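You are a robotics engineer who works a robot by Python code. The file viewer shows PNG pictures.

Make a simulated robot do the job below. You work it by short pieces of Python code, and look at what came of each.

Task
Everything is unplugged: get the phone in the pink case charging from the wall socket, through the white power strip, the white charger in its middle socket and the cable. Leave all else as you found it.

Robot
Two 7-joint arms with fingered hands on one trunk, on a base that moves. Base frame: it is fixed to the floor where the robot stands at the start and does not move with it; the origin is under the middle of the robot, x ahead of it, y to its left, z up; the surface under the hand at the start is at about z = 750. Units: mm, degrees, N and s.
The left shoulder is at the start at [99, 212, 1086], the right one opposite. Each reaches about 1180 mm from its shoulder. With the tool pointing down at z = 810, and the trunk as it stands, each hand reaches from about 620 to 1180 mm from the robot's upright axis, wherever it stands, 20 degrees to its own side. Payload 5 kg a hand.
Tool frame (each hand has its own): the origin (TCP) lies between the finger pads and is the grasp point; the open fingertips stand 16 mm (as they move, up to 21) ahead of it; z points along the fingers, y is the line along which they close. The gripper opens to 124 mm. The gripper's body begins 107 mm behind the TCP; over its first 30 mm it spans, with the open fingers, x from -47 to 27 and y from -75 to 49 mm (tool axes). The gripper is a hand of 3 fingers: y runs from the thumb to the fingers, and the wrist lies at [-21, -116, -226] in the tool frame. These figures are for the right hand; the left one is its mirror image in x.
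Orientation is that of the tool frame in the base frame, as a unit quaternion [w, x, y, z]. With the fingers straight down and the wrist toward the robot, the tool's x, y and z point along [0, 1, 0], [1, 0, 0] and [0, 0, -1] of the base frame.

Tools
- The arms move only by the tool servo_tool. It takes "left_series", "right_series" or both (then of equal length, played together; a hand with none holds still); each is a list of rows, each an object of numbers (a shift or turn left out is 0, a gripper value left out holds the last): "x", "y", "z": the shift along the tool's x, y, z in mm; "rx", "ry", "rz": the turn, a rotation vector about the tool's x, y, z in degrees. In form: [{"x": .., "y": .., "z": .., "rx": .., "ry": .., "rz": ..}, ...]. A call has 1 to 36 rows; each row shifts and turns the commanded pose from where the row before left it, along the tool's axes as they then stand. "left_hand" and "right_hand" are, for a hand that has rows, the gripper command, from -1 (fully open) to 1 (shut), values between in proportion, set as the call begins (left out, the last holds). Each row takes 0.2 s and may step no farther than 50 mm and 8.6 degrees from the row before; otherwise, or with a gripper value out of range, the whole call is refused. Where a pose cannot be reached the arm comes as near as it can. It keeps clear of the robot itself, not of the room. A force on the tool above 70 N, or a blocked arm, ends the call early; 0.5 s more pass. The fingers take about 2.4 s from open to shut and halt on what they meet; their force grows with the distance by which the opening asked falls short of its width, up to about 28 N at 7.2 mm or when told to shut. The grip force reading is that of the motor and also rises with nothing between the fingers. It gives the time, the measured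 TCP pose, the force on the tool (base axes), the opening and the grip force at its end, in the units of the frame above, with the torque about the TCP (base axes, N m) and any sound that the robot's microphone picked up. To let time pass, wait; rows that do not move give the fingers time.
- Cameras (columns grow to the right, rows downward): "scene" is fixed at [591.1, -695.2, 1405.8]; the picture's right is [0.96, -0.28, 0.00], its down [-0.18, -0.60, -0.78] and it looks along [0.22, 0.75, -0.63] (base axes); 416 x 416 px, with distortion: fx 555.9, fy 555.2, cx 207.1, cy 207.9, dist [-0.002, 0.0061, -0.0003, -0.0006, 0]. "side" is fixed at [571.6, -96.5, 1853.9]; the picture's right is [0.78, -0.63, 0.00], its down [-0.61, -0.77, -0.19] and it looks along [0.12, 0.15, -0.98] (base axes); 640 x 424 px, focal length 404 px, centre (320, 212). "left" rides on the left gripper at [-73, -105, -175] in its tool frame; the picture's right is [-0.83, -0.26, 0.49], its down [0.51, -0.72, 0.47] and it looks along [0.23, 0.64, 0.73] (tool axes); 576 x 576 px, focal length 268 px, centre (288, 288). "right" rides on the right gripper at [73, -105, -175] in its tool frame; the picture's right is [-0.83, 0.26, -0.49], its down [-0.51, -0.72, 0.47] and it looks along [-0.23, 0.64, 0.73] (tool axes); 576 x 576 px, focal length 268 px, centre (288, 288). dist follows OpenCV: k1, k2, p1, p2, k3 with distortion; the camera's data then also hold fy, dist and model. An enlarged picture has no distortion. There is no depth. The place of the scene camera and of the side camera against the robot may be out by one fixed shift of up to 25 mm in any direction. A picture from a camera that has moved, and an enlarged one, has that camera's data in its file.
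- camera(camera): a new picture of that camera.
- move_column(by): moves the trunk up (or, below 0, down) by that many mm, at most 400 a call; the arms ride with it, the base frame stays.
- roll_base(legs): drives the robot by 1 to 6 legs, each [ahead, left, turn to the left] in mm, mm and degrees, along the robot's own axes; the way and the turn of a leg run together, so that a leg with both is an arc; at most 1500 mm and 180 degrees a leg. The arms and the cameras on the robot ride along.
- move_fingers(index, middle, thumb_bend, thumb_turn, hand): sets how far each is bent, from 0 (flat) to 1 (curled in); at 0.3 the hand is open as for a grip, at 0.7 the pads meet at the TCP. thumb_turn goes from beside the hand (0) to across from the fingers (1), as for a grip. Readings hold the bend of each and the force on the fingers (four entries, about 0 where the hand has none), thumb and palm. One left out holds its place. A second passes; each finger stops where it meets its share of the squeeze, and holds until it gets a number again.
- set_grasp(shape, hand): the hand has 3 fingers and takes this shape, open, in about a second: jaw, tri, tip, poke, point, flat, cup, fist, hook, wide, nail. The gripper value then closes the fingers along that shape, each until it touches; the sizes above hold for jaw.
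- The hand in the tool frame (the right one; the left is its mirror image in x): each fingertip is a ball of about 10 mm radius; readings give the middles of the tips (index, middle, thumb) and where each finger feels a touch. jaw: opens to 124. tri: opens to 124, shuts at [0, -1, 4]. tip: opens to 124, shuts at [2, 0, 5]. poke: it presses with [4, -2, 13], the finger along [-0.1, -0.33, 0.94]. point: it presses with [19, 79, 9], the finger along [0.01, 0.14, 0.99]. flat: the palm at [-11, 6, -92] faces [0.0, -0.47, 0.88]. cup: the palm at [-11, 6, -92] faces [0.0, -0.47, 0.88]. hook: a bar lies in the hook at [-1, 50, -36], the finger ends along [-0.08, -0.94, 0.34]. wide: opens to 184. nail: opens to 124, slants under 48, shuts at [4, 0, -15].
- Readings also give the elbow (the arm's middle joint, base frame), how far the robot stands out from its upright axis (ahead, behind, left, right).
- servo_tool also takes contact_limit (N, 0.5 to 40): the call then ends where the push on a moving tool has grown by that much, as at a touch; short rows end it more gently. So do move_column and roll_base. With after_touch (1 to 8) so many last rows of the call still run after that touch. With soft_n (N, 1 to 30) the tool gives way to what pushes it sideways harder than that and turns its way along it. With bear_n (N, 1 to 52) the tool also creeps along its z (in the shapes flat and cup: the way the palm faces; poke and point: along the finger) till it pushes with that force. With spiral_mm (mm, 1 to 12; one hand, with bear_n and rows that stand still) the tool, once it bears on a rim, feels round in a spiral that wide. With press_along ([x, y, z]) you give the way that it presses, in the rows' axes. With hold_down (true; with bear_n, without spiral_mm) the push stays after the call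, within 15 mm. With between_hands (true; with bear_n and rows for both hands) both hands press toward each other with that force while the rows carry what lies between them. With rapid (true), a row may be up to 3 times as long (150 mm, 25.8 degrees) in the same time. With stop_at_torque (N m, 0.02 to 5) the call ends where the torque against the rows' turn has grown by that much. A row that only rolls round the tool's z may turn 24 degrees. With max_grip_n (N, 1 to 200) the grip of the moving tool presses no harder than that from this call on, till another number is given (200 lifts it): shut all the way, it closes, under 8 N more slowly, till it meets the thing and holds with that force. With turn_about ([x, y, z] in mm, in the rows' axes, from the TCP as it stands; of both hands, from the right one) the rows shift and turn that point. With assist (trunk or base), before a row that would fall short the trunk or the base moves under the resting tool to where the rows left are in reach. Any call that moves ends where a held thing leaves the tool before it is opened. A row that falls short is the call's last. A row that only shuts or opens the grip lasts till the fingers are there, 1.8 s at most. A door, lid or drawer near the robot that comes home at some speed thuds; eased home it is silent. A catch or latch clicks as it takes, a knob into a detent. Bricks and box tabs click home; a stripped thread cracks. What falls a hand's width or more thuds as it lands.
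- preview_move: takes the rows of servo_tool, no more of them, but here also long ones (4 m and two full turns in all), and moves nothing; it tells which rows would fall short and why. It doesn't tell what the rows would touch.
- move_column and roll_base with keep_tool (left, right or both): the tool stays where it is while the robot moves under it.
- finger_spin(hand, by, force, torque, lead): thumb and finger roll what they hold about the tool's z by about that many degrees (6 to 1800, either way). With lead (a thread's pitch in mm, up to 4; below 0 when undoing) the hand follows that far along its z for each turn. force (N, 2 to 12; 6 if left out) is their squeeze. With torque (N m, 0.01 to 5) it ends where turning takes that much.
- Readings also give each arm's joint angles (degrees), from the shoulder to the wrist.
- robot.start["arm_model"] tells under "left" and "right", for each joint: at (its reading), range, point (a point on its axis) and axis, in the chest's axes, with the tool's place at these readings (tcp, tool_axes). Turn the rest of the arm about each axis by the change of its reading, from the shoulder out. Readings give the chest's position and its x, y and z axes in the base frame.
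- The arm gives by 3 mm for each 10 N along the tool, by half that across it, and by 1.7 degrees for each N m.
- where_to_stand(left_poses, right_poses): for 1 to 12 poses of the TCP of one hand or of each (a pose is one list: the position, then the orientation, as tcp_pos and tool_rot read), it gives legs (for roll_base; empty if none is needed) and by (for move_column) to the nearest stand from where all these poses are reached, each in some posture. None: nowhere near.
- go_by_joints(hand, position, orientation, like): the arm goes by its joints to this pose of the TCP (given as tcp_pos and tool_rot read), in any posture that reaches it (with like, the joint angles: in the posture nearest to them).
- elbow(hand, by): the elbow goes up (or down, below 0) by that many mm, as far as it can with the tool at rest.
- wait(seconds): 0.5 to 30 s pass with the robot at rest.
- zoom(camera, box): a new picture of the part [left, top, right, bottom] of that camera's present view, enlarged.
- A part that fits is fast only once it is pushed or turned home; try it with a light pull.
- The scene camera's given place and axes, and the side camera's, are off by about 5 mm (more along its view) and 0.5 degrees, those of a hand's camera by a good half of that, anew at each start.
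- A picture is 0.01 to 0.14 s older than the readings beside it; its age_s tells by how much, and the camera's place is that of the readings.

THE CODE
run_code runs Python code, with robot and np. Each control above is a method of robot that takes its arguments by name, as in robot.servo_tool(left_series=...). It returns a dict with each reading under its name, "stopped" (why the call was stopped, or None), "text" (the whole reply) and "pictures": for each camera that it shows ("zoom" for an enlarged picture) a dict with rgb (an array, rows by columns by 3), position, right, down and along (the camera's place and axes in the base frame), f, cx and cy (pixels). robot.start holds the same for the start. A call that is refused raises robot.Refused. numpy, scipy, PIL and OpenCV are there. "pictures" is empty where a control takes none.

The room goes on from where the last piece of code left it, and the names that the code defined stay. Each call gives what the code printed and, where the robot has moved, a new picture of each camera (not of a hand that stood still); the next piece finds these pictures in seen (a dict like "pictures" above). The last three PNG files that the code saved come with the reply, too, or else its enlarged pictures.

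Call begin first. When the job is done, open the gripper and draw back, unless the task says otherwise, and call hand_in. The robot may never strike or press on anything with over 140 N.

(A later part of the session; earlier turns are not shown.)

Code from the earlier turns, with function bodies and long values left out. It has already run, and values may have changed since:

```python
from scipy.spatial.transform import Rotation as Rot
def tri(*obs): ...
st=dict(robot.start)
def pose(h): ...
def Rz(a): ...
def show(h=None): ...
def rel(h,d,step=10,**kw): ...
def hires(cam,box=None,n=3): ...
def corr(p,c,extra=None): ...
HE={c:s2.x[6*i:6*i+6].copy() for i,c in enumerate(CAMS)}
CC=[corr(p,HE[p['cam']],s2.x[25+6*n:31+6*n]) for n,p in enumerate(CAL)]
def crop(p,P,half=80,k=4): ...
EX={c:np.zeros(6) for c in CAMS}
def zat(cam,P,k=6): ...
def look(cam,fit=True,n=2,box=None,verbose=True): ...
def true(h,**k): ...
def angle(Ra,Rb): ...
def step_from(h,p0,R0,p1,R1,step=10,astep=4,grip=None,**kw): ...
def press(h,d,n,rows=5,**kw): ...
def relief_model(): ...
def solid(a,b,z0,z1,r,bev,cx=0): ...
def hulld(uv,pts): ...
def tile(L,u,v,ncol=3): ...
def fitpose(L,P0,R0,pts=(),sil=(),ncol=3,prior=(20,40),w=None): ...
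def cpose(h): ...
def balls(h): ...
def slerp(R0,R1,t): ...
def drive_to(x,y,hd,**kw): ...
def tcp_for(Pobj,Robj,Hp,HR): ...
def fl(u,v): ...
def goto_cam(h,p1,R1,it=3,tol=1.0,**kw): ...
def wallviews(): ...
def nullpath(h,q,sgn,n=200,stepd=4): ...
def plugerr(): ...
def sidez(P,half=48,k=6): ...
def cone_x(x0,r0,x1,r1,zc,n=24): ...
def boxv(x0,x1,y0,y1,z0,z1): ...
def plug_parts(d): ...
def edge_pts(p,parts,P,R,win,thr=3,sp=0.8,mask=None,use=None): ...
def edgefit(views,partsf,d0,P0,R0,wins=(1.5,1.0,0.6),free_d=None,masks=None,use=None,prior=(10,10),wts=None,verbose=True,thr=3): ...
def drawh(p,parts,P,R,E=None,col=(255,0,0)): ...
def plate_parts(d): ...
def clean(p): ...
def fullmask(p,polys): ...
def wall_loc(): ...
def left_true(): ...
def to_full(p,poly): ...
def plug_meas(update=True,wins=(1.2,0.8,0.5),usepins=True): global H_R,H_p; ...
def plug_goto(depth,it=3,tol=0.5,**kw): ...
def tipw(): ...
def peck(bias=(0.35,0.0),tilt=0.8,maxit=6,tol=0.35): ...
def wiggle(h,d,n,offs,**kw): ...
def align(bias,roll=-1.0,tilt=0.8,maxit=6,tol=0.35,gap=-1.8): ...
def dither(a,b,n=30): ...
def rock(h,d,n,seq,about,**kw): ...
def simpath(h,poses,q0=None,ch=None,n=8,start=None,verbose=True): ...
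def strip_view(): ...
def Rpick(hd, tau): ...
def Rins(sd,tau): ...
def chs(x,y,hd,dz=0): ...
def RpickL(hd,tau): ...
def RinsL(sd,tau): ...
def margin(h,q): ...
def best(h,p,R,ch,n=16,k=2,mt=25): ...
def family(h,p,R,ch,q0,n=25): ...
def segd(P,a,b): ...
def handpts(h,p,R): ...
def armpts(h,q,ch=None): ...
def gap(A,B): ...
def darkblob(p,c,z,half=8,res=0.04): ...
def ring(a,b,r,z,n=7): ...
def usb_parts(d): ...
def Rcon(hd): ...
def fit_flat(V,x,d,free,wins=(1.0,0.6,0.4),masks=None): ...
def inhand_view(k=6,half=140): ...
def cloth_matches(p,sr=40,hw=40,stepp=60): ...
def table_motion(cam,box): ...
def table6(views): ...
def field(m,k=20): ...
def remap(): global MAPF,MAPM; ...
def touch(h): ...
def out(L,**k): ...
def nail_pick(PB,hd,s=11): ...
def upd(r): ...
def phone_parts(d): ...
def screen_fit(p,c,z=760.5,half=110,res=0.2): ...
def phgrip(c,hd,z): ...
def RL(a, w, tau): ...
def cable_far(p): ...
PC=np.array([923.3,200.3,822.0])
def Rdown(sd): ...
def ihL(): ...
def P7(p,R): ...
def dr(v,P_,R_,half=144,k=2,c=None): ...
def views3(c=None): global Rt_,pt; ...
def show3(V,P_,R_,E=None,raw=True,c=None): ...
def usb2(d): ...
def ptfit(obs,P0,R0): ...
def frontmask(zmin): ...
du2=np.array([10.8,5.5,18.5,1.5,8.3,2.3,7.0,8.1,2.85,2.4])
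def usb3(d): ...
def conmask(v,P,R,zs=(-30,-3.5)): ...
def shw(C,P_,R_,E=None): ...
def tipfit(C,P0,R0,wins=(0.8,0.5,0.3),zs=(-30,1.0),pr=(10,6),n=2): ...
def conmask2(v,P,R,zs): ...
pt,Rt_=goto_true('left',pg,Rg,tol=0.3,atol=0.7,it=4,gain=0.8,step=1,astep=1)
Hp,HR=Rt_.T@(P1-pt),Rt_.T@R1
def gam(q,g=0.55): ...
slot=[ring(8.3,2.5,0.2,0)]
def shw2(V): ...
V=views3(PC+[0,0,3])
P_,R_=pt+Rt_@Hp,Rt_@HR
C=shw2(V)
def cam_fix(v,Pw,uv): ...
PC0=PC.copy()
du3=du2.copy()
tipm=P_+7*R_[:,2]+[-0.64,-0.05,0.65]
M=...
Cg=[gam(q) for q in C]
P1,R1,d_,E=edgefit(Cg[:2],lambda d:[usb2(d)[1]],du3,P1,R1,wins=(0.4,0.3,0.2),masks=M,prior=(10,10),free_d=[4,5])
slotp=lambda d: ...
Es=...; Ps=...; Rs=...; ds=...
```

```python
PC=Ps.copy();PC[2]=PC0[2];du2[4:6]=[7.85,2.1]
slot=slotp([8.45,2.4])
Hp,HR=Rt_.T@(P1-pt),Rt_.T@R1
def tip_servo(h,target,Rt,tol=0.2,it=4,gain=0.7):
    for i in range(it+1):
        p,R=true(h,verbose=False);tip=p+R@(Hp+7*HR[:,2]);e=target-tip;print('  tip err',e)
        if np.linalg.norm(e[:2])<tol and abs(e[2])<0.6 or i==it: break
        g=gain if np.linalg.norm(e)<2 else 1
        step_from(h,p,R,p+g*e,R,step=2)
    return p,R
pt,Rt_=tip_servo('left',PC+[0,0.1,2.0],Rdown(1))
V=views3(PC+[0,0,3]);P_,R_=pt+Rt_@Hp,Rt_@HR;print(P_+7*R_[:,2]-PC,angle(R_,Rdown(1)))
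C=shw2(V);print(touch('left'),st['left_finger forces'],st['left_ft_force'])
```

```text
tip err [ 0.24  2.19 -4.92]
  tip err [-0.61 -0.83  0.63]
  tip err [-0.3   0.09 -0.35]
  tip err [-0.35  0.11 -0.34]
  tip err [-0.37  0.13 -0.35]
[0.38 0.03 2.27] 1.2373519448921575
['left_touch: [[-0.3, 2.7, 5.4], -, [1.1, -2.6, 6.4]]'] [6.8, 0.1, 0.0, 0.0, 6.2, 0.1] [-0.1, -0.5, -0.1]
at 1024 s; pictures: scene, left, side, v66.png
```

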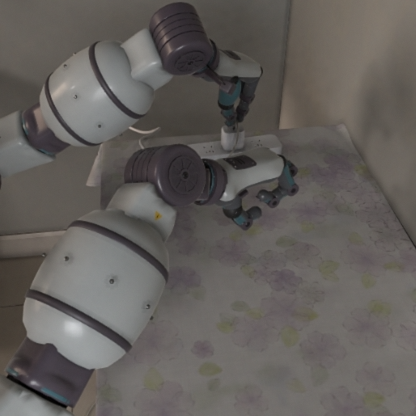

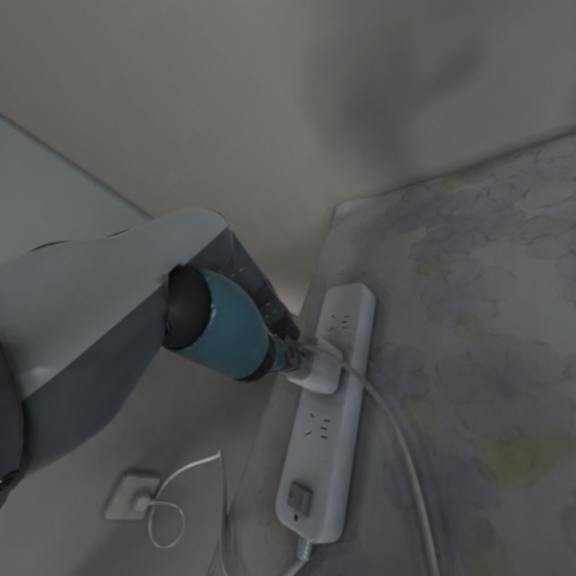

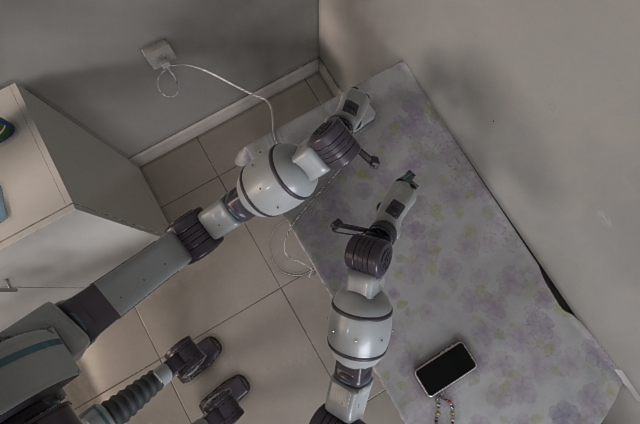

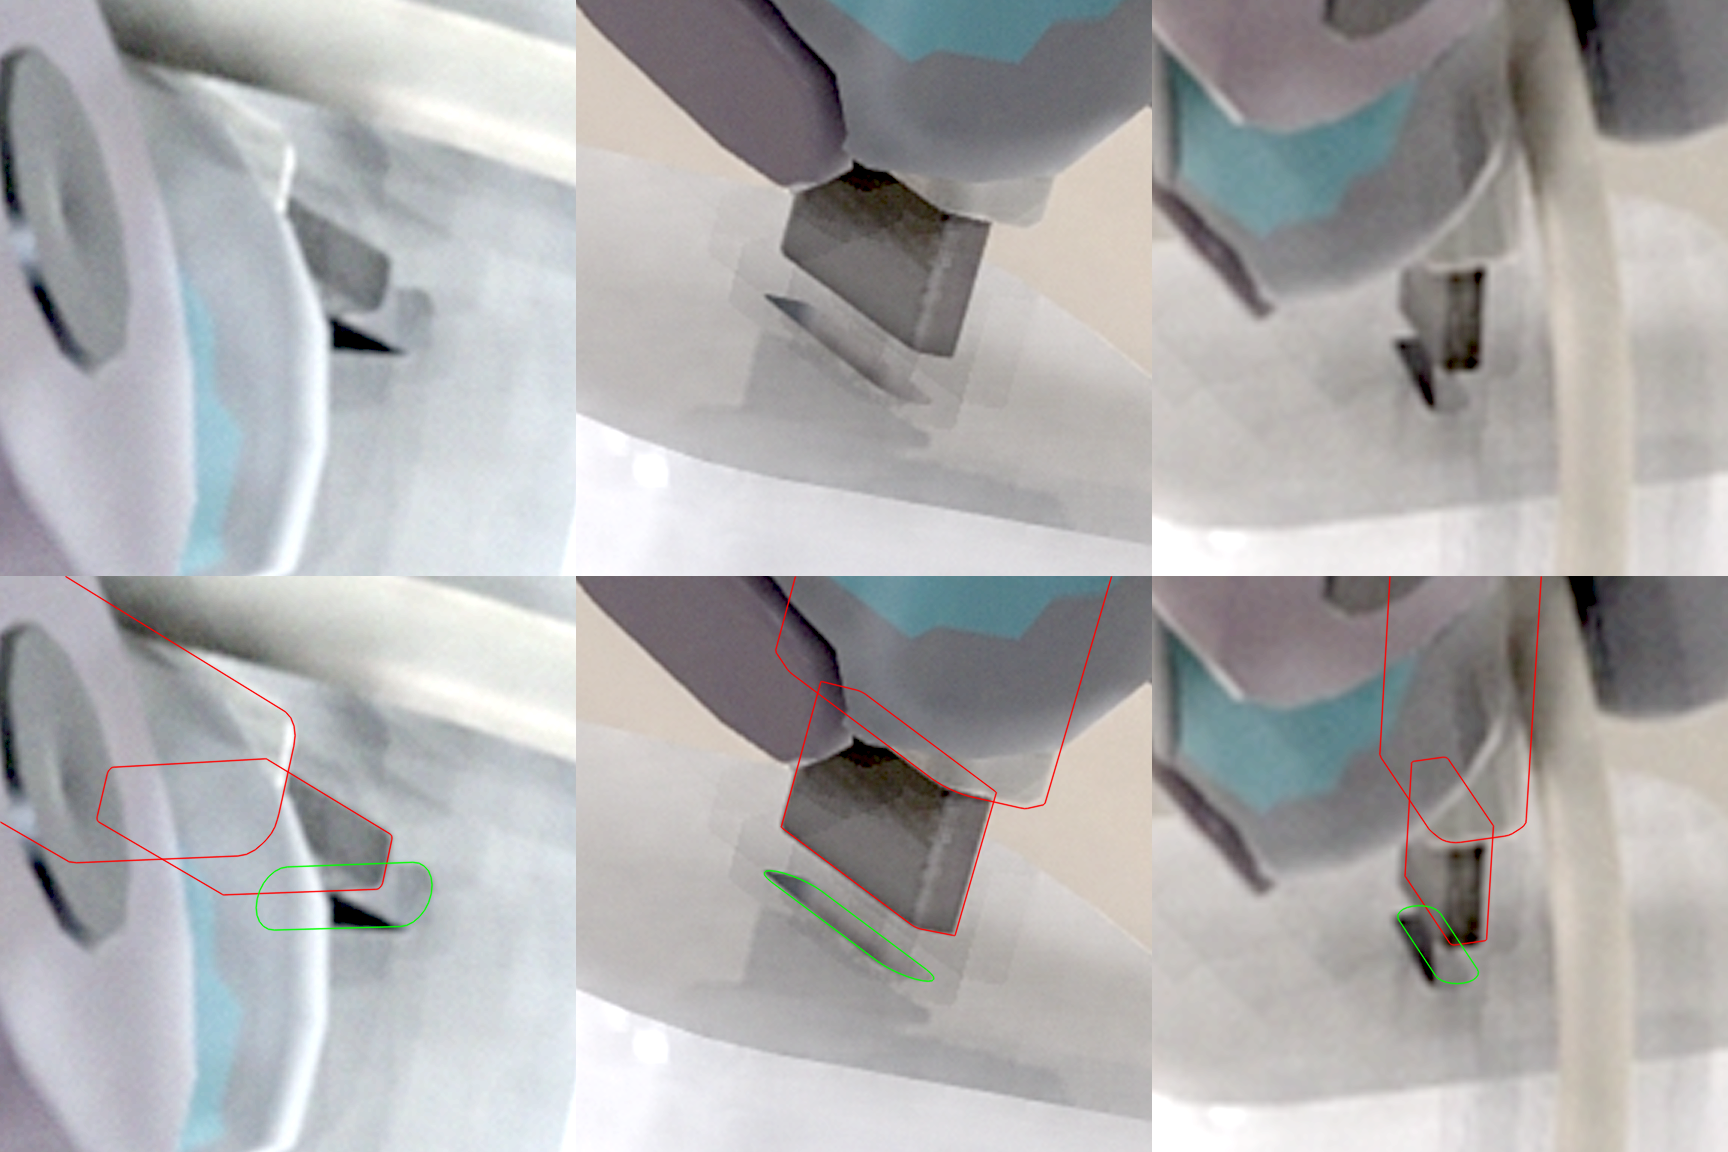

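```python
def tipnow(h='left'):
    p,R=true(h,verbose=False);return p,R,p+R@(Hp+7*HR[:,2])-PC
for i in range(5):
    p,R,e=tipnow();print(e,st['left_ft_force'],st['left_finger forces'][0])
    if e[2]<-1.8 or st['left_ft_force'][2]>3: break
    d=np.array([-0.5*e[0],-0.5*e[1],-1.3]) if i else np.array([0,0,-1.3])
    step_from('left',p,R,p+d,R,step=0.7)
V=views3(PC+[0,0,3]);P_,R_=pt+Rt_@Hp,Rt_@HR;print(P_+7*R_[:,2]-PC,angle(R_,Rdown(1)))
C=shw2(V);print(touch('left'),st['left_finger forces'],st['left_ft_force'])
```

```text
[0.38 0.04 2.3 ] [-0.1, -0.5, -0.1] 6.8
[-0.54  0.24  0.62] [-0.1, 0.0, 0.9] 7.0
[-0.89  0.76  0.18] [0.2, -1.1, 2.5] 7.2
[ 0.25 -0.17 -0.91] [-0.5, -1.0, 3.4] 8.9
[ 0.3  -0.24 -0.71] 1.2249669416014575
['left_touch: [[-0.2, 3.2, 5.9], -, [1.8, -3.7, 5.8]]'] [8.9, 0.0, 0.1, 0.0, 9.0, 0.1] [-0.5, -1.0, 3.4]
at 1028 s; pictures: scene, left, side, v67.png
```

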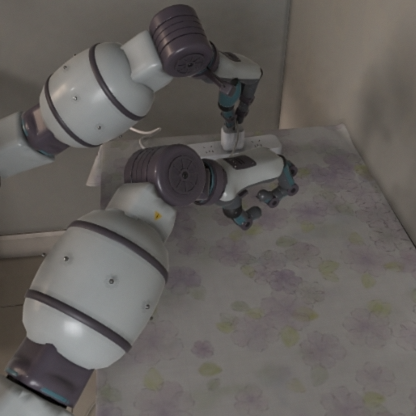

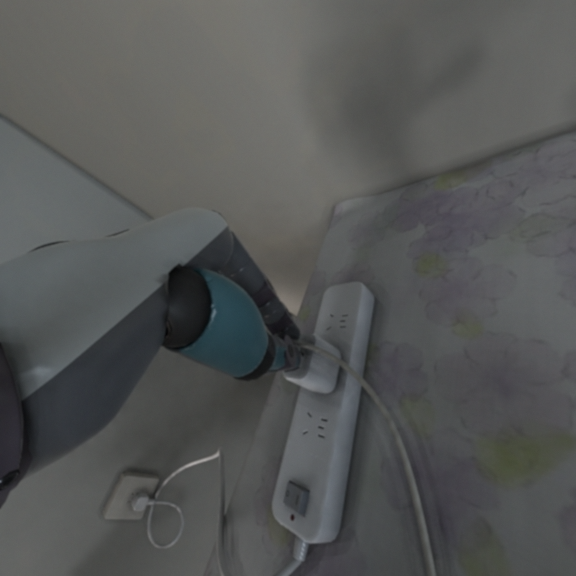

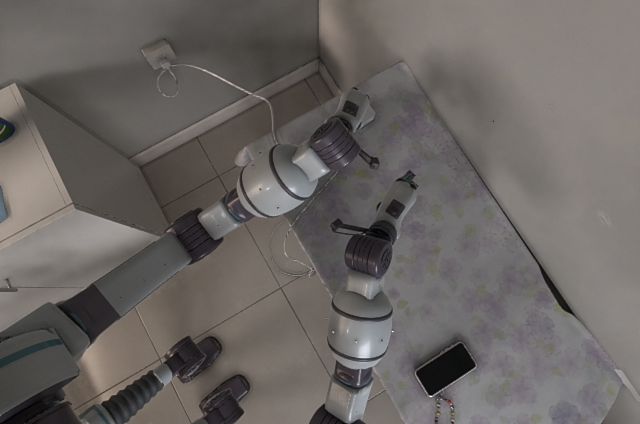

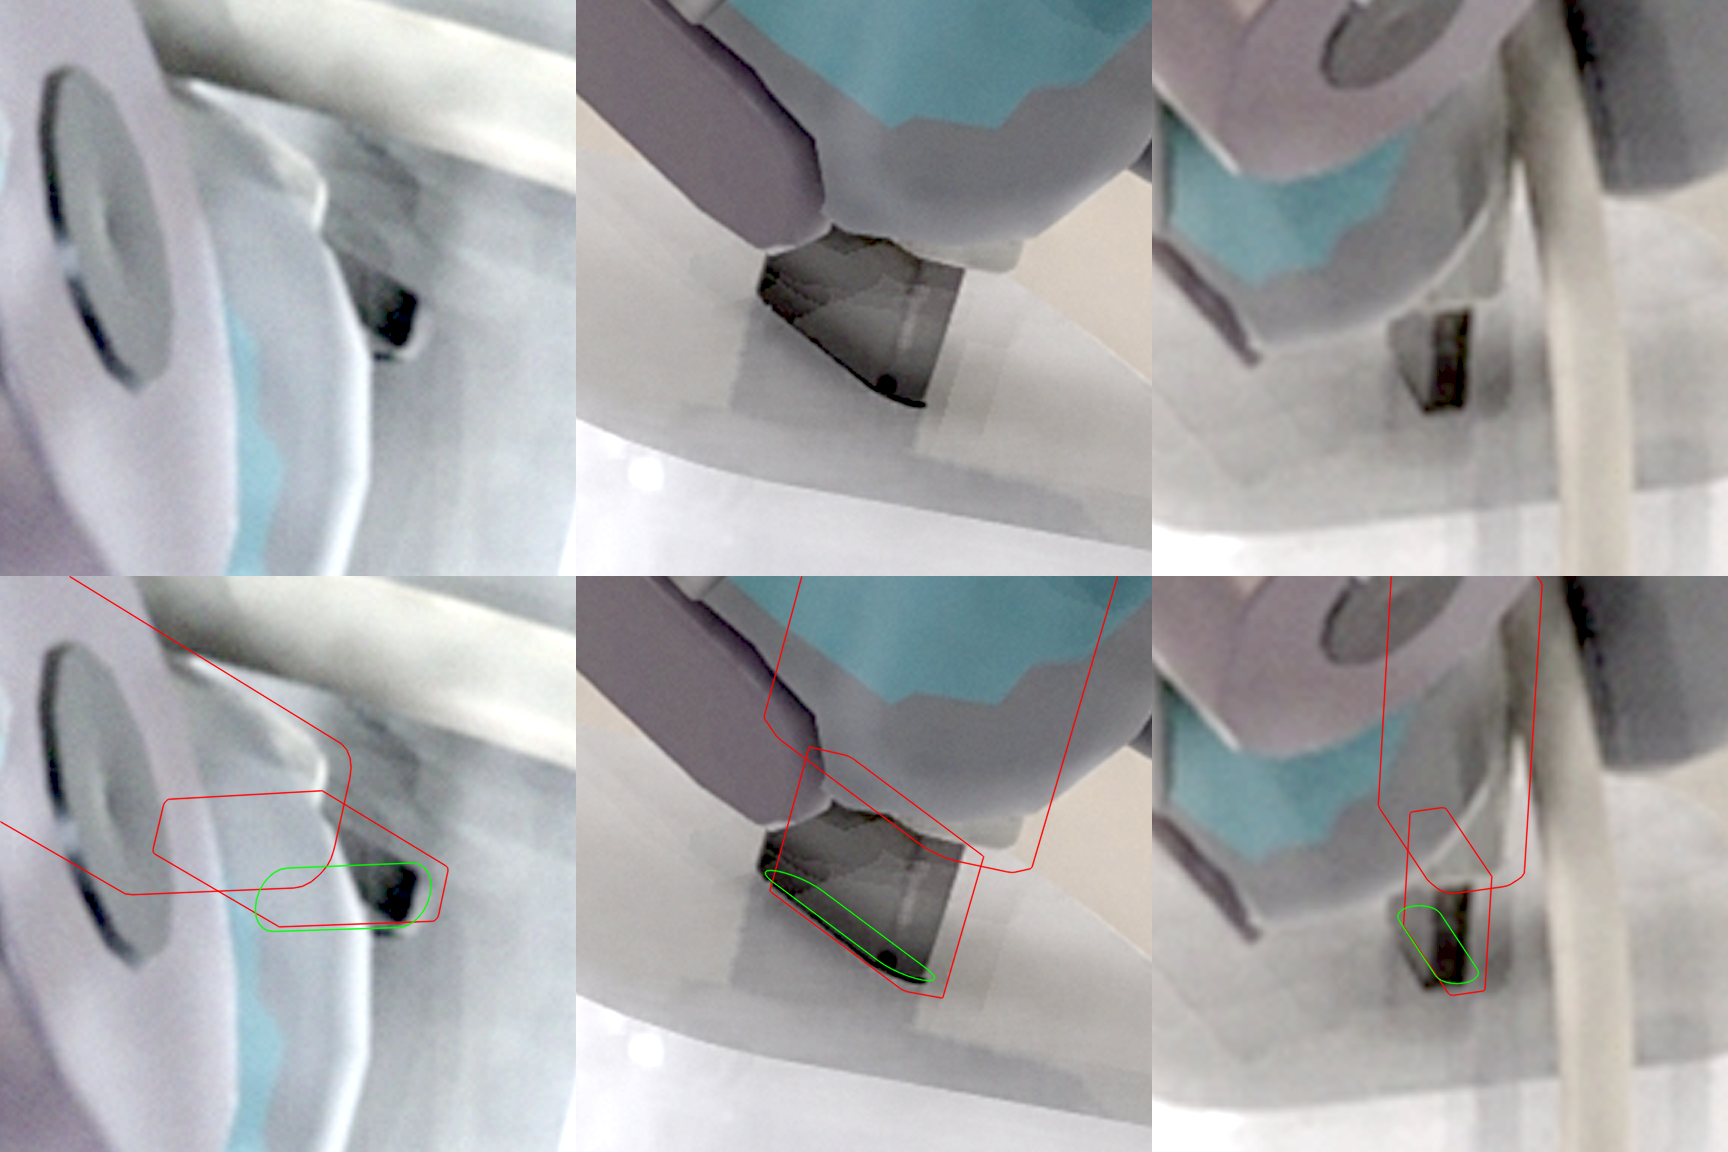

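```python
z0=pose('left')[0][2]
r=press('left',[0,0,-1],7,rows=7,max_grip_n=12,left_hand=1.0);print(r['stopped'],pose('left')[0][2]-z0,st['left_ft_force'],st['left_finger forces'])
print([l for l in r['text'].split('\n') if 'mean' in l or 'went' in l])
V=views3(PC+[0,0,3]);P_,R_=pt+Rt_@Hp,Rt_@HR;print(P_+7*R_[:,2]-PC,angle(R_,Rdown(1)))
C=shw2(V);print(touch('left'),st['left_finger forces'],st['left_ft_force'],st['left_fingertips'])
```

```text
None -1.7000000000000455 [-0.5, -1.8, 4.4] [11.5, 0.0, 0.1, 0.1, 12.7, 0.0]
['left_mean force: [-0.54, -1.66, 5.88]', 'right_mean force: [0.24, -0.02, -0.3]']
[-0.7  -0.82 -3.39] 0.9394344870915613
['left_touch: [[-0.6, 3.8, 5.9], -, [3.1, -1.0, 6.5]]'] [11.5, 0.0, 0.1, 0.1, 12.7, 0.0] [-0.5, -1.8, 4.4] [[-5.4, 8.0, 5.7], [12.6, -3.0, -70.6], [3.8, -9.0, 4.2]]
at 1032 s; pictures: scene, left, side, v68.png
```

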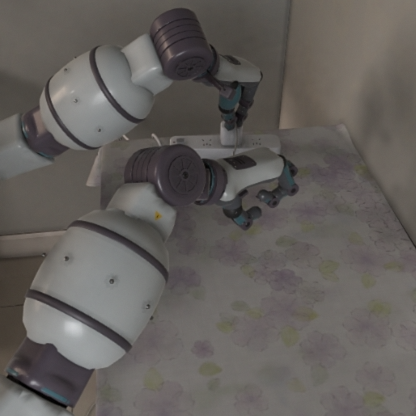

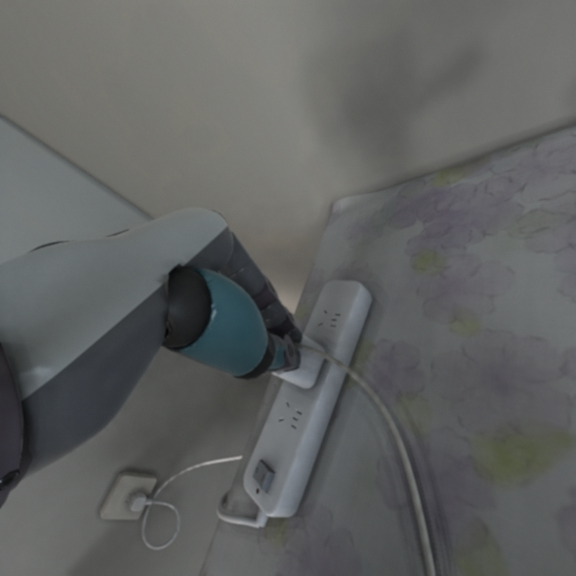

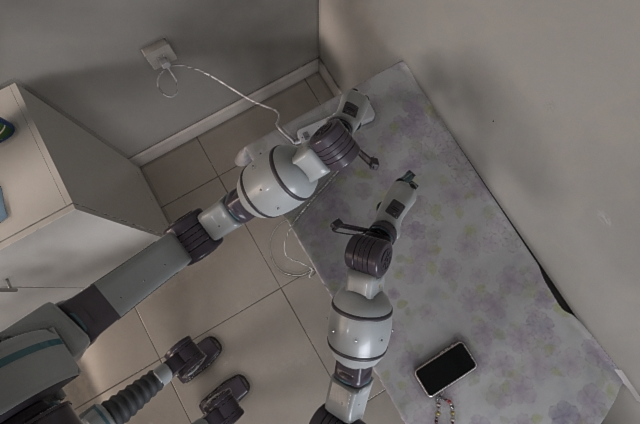

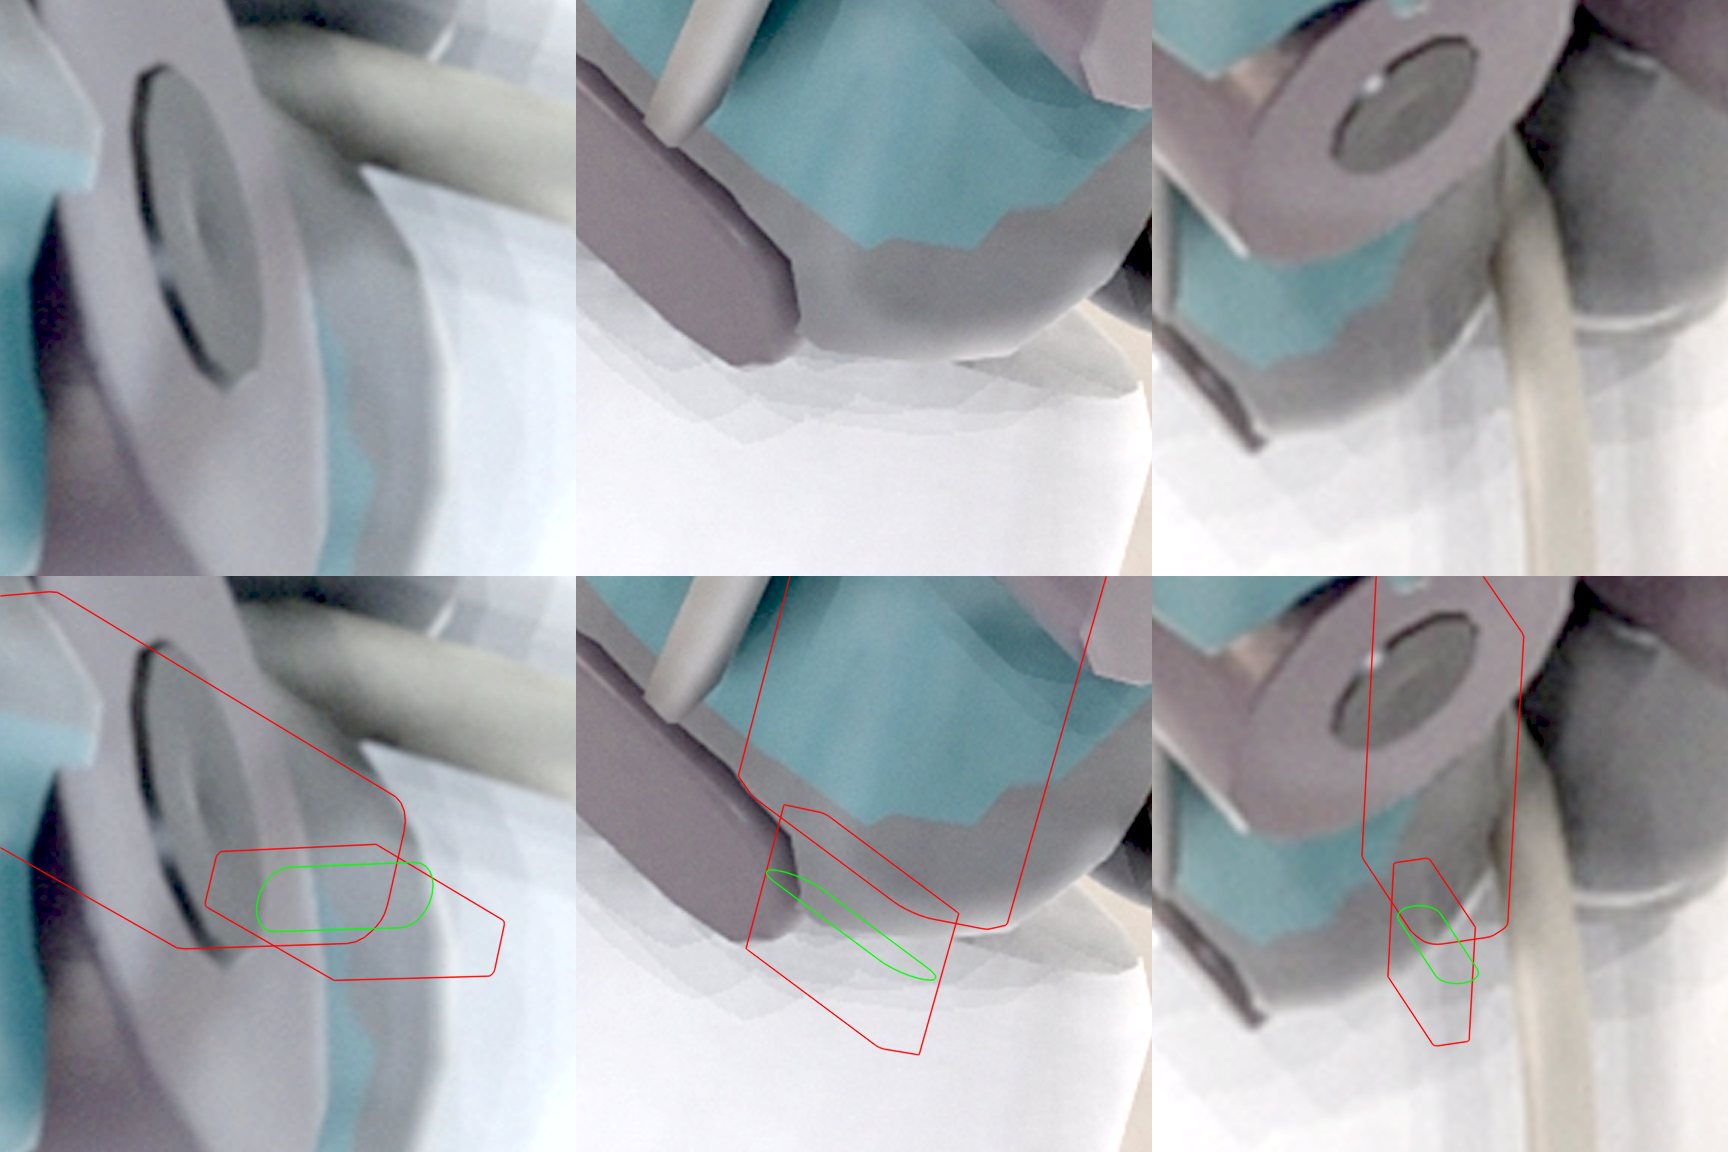

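```python
c=PC+[0,10,8]
Vw=[zat('left',c,k=3),zat('right',c,k=4),zat('scene',c,k=5),zat('side',c+[-40,0,-30],k=5)]
out([gam(v,0.7) for v in Vw],ncol=2)
show('left')
```

```text
left p [920.2 196.7 847. ] z [ 0.06  0.23 -0.97] y [0.85 0.49 0.17] F [-0.5, -1.8, 4.4] M [0.02, 0.03, -0.01] w 0.0 g 12.4 
   j [76.1, 11.6, -15.0, 84.9, -15.3, -91.9, 31.0] el [420.2, 201.7, 831.6] ff [11.5, 0.0, 0.1, 0.1, 12.7, 0.0]
at 1032 s; pictures: v69.png
```

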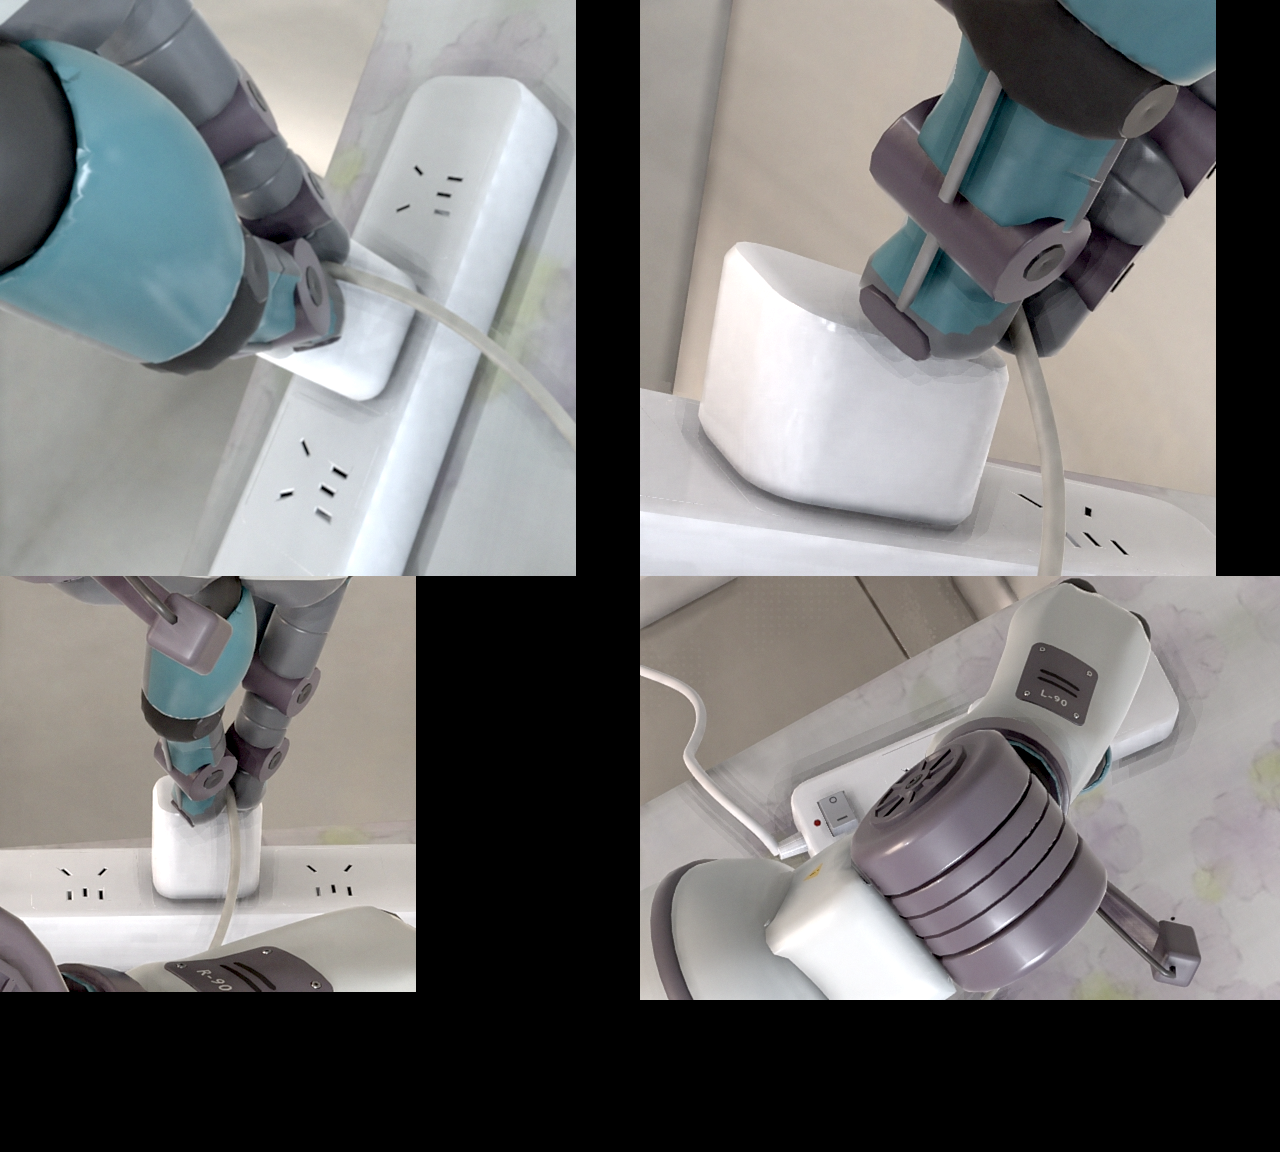

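```python
p,R=pose('left')
step_from('left',p,R,p+[0,0,14],R,step=2.5,max_grip_n=8)
c=pose('left')[0]+[0,15,-8]
true('left',verbose=False)
Vw=[zat('left',c,k=5),zat('right',c,k=6),zat('scene',c,k=6)]
out([gam(v,0.7) for v in Vw],ncol=3)
show('left');print(touch('left'),st['left_fingertips'])
```

```text
left p [920.1 198.  857.1] z [ 0.06  0.23 -0.97] y [0.86 0.49 0.17] F [0.1, 0.5, -0.6] M [-0.01, 0.01, -0.01] w 0.0 g 3.1 
   j [76.8, 11.6, -14.8, 85.0, -15.1, -92.7, 30.4] el [427.3, 201.3, 836.3] ff [0.1, 0.1, 0.0, 0.0, 0.1, 0.1]
[] [[-3.9, 6.3, 4.6], [13.2, -4.2, -65.6], [3.8, -9.0, 4.2]]
at 1035 s; pictures: scene, left, side, v70.png
```

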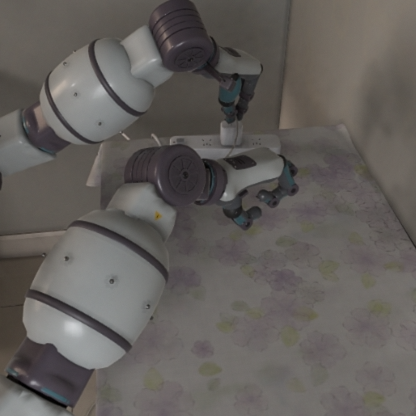

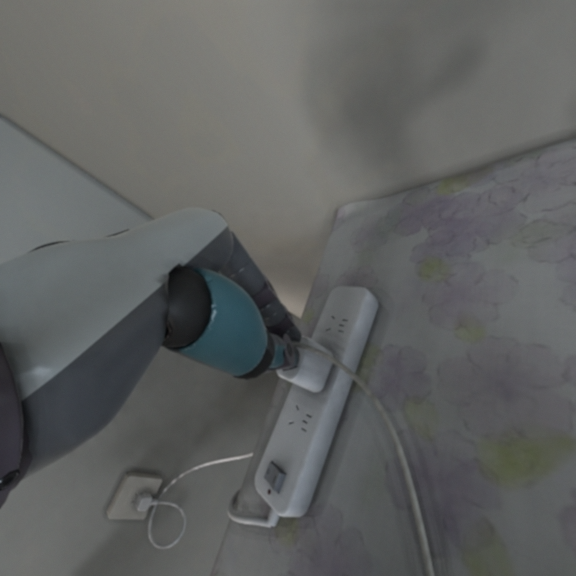

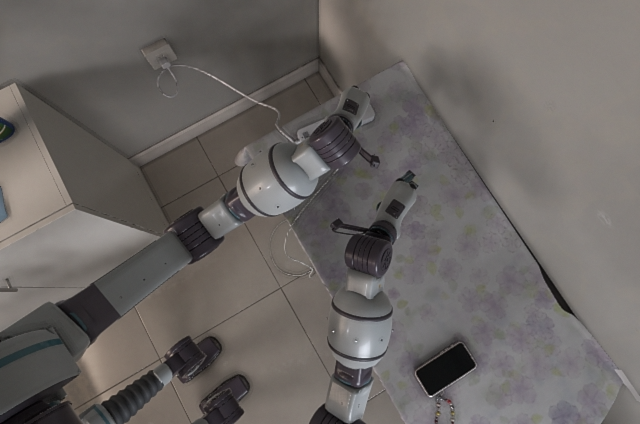

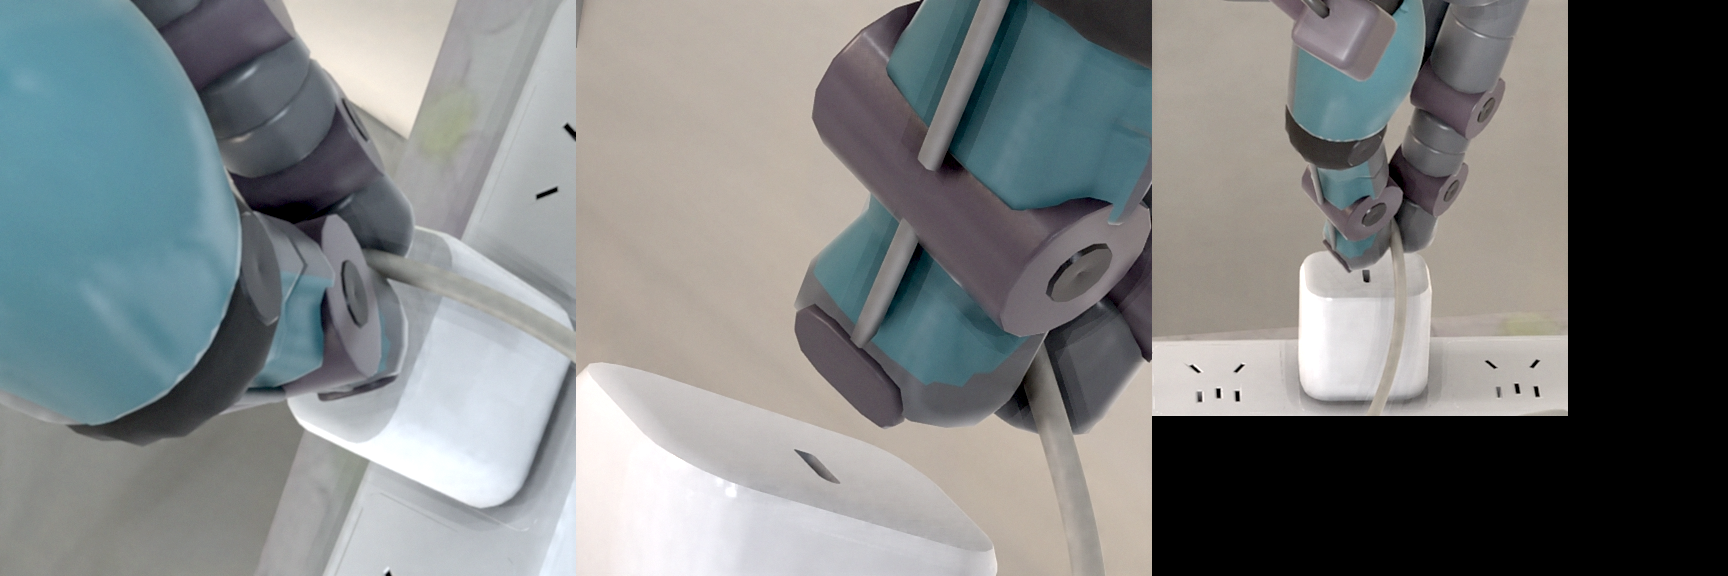

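```python
p,R=pose('left');c=p+R@[0,0,0]
Vw=[zat('left',c,k=6),zat('right',c,k=6),zat('scene',c,k=6)]
out([gam(crop(Vw[0],c,144,2),0.6),gam(crop(Vw[1],c,288,1),0.6),gam(crop(Vw[2],c,72,4),0.6)],ncol=3)
VL=look('left');VR=look('right')
out([gam(VL,0.8)],ncol=1);out([gam(VR,0.8)],ncol=1)
```

```text
locate left 25 med 0.047 corr [ 0.27 -1.66  0.21  0.24  0.15  0.23]
locate right 62 med 0.081 corr [ 0.06 -1.64  0.8   0.05  0.04  0.16]
at 1041 s; pictures: v71.png, v72.png, v73.png
```

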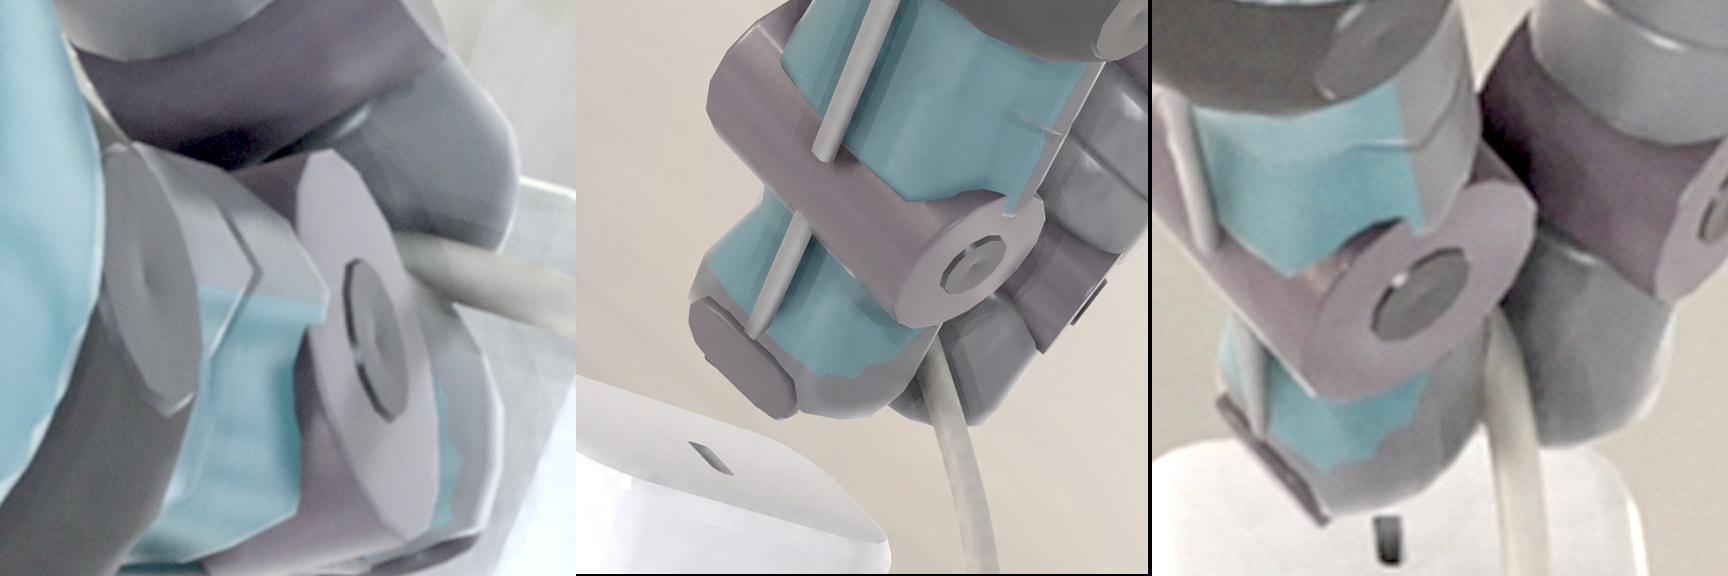

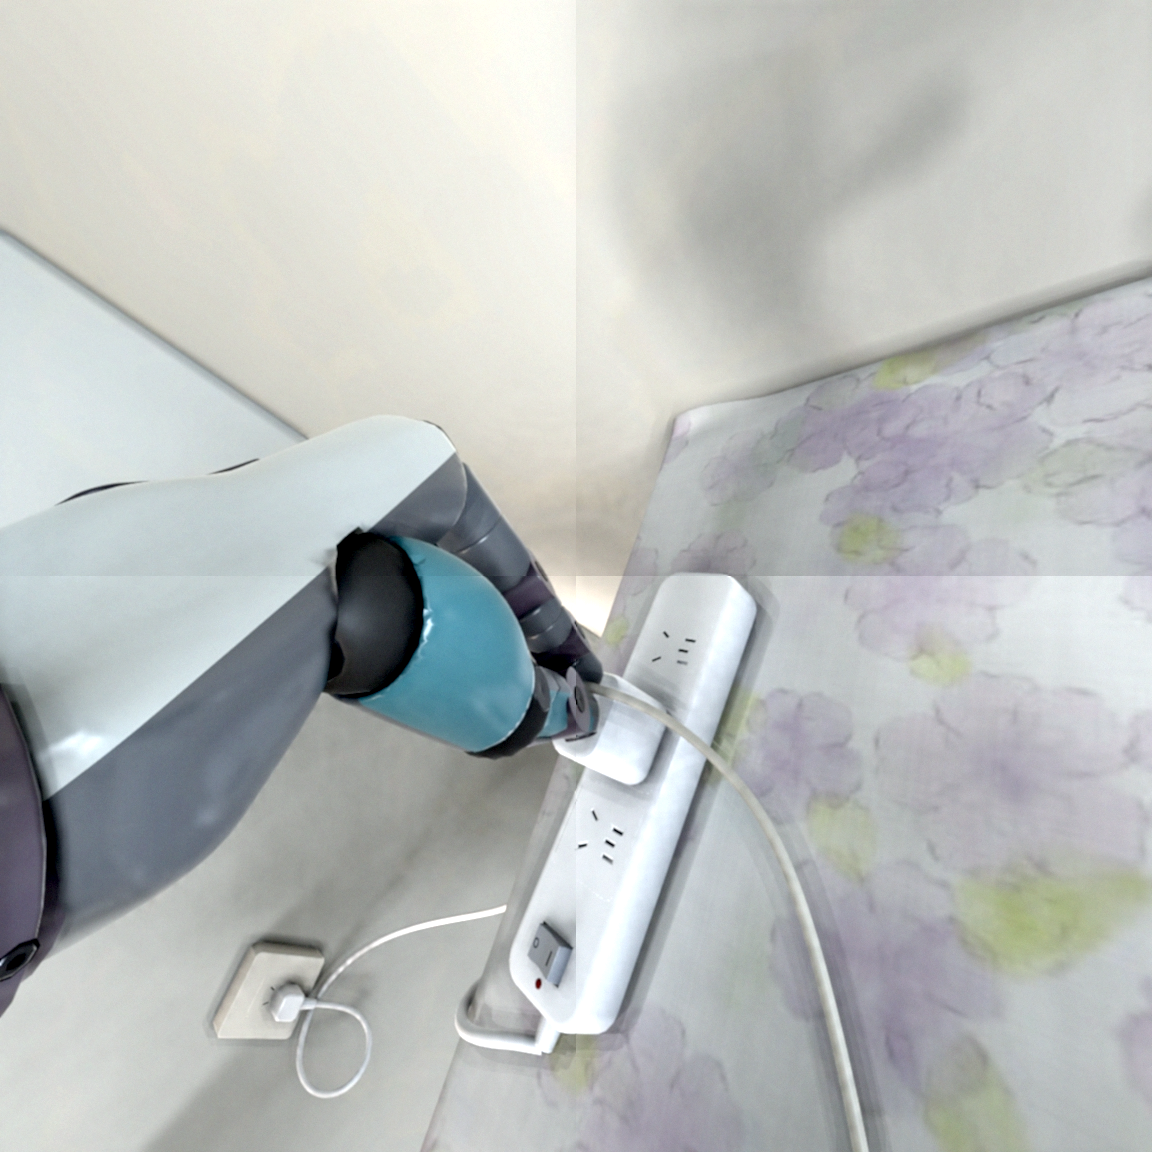

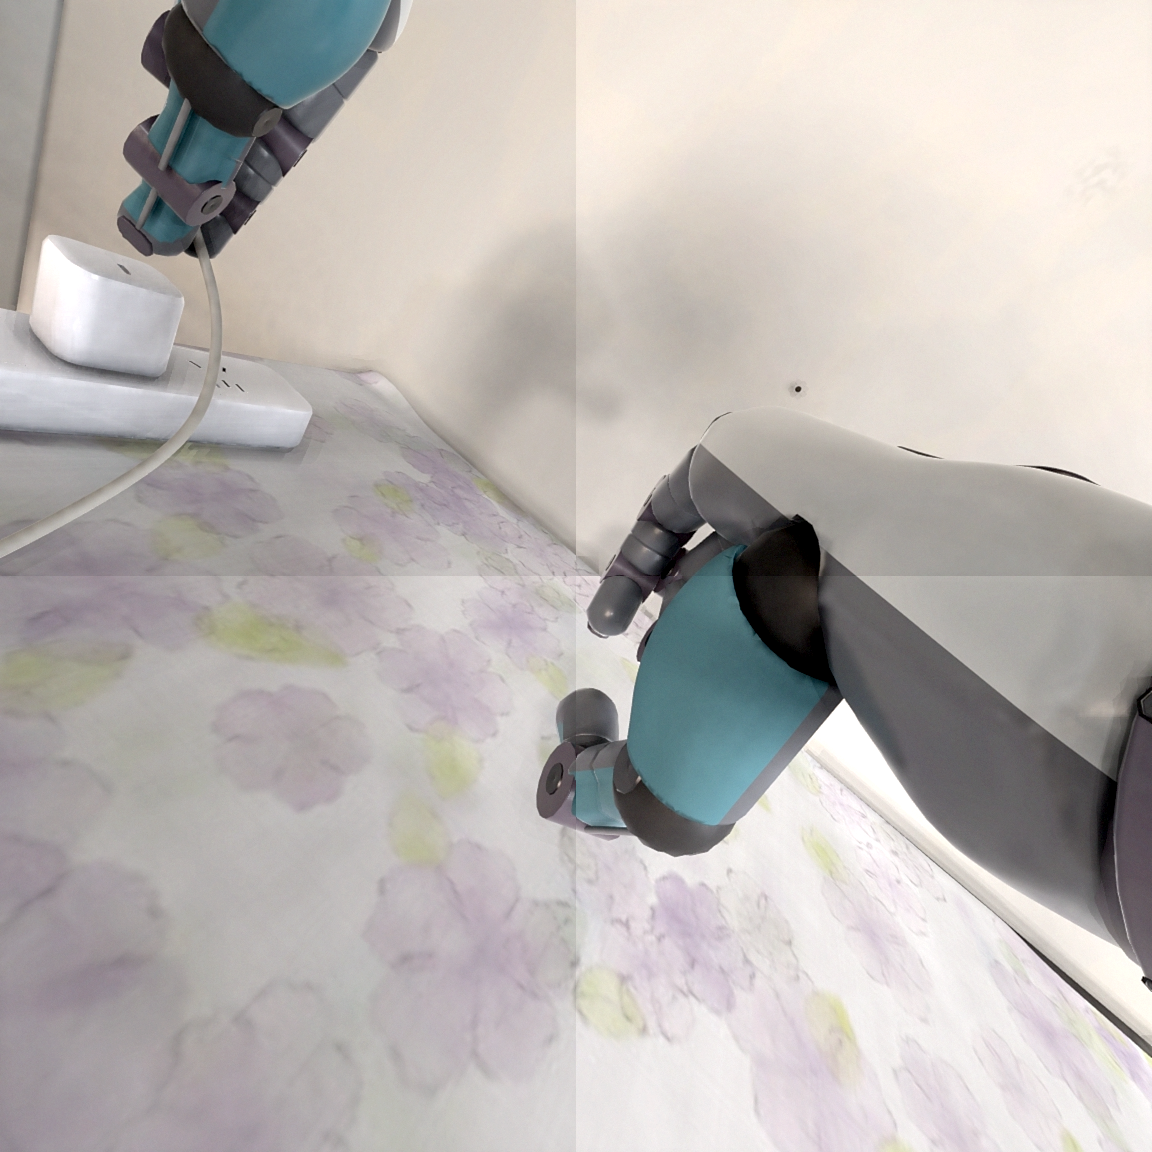

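```python
from scipy.interpolate import splprep,splev
def curve3(va,pa,vb,pb,n=14):
    ta,_=splprep(np.array(pa,float).T,s=0,k=min(3,len(pa)-1));tb,_=splprep(np.array(pb,float).T,s=0,k=min(3,len(pb)-1))
    B=np.array(splev(np.linspace(0,1,150),tb)).T;o=[]
    for u,v in np.array(splev(np.linspace(0,1,n),ta)).T:
        r=[tri((va,u,v),(vb,x,y)) for x,y in B];i=int(np.argmin([e.sum() for P,e in r]));o.append(np.r_[r[i][0],r[i][1].sum(),i])
    return np.array(o)
print(curve3(VL,[(598,689),(640,705),(690,735),(740,785),(780,850),(810,930),(835,1030),(860,1140)],VR,[(200,240),(212,290),(217,340),(208,395),(180,440),(130,480),(70,518),(10,547)]))
sv=corr(hires('side',[230,50,422,178],n=2),HE['side'],EX['side'])
s0=robot.start['pictures']['side']
out([sv],ncol=1)
print([k for k in CC] if isinstance(CC,dict) else type(CC))
```

```text
[[922.86 185.95 851.19   0.2    3.  ]
 [920.79 174.39 839.81   0.01  19.  ]
 [916.33 163.28 829.47   0.25  33.  ]
 [971.56 292.1  602.72   0.11 138.  ]
 [901.46 145.13 811.67   0.09  57.  ]
 [897.36 155.03 772.25   0.02  89.  ]
 [881.43 132.46 800.74   0.19  77.  ]
 [869.88 119.54 816.27   0.    71.  ]
 [860.6  124.26 794.87   0.03  97.  ]
 [850.46 122.83 789.21   0.01 111.  ]
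 [846.42  96.11 851.12   0.01  50.  ]
 [841.02  91.8  857.73   0.04  45.  ]
 [836.36  88.29 862.81   0.03  41.  ]
 [832.31  85.24 867.23   0.18  37.  ]]
<class 'list'>
at 1045 s; pictures: v74.png
```

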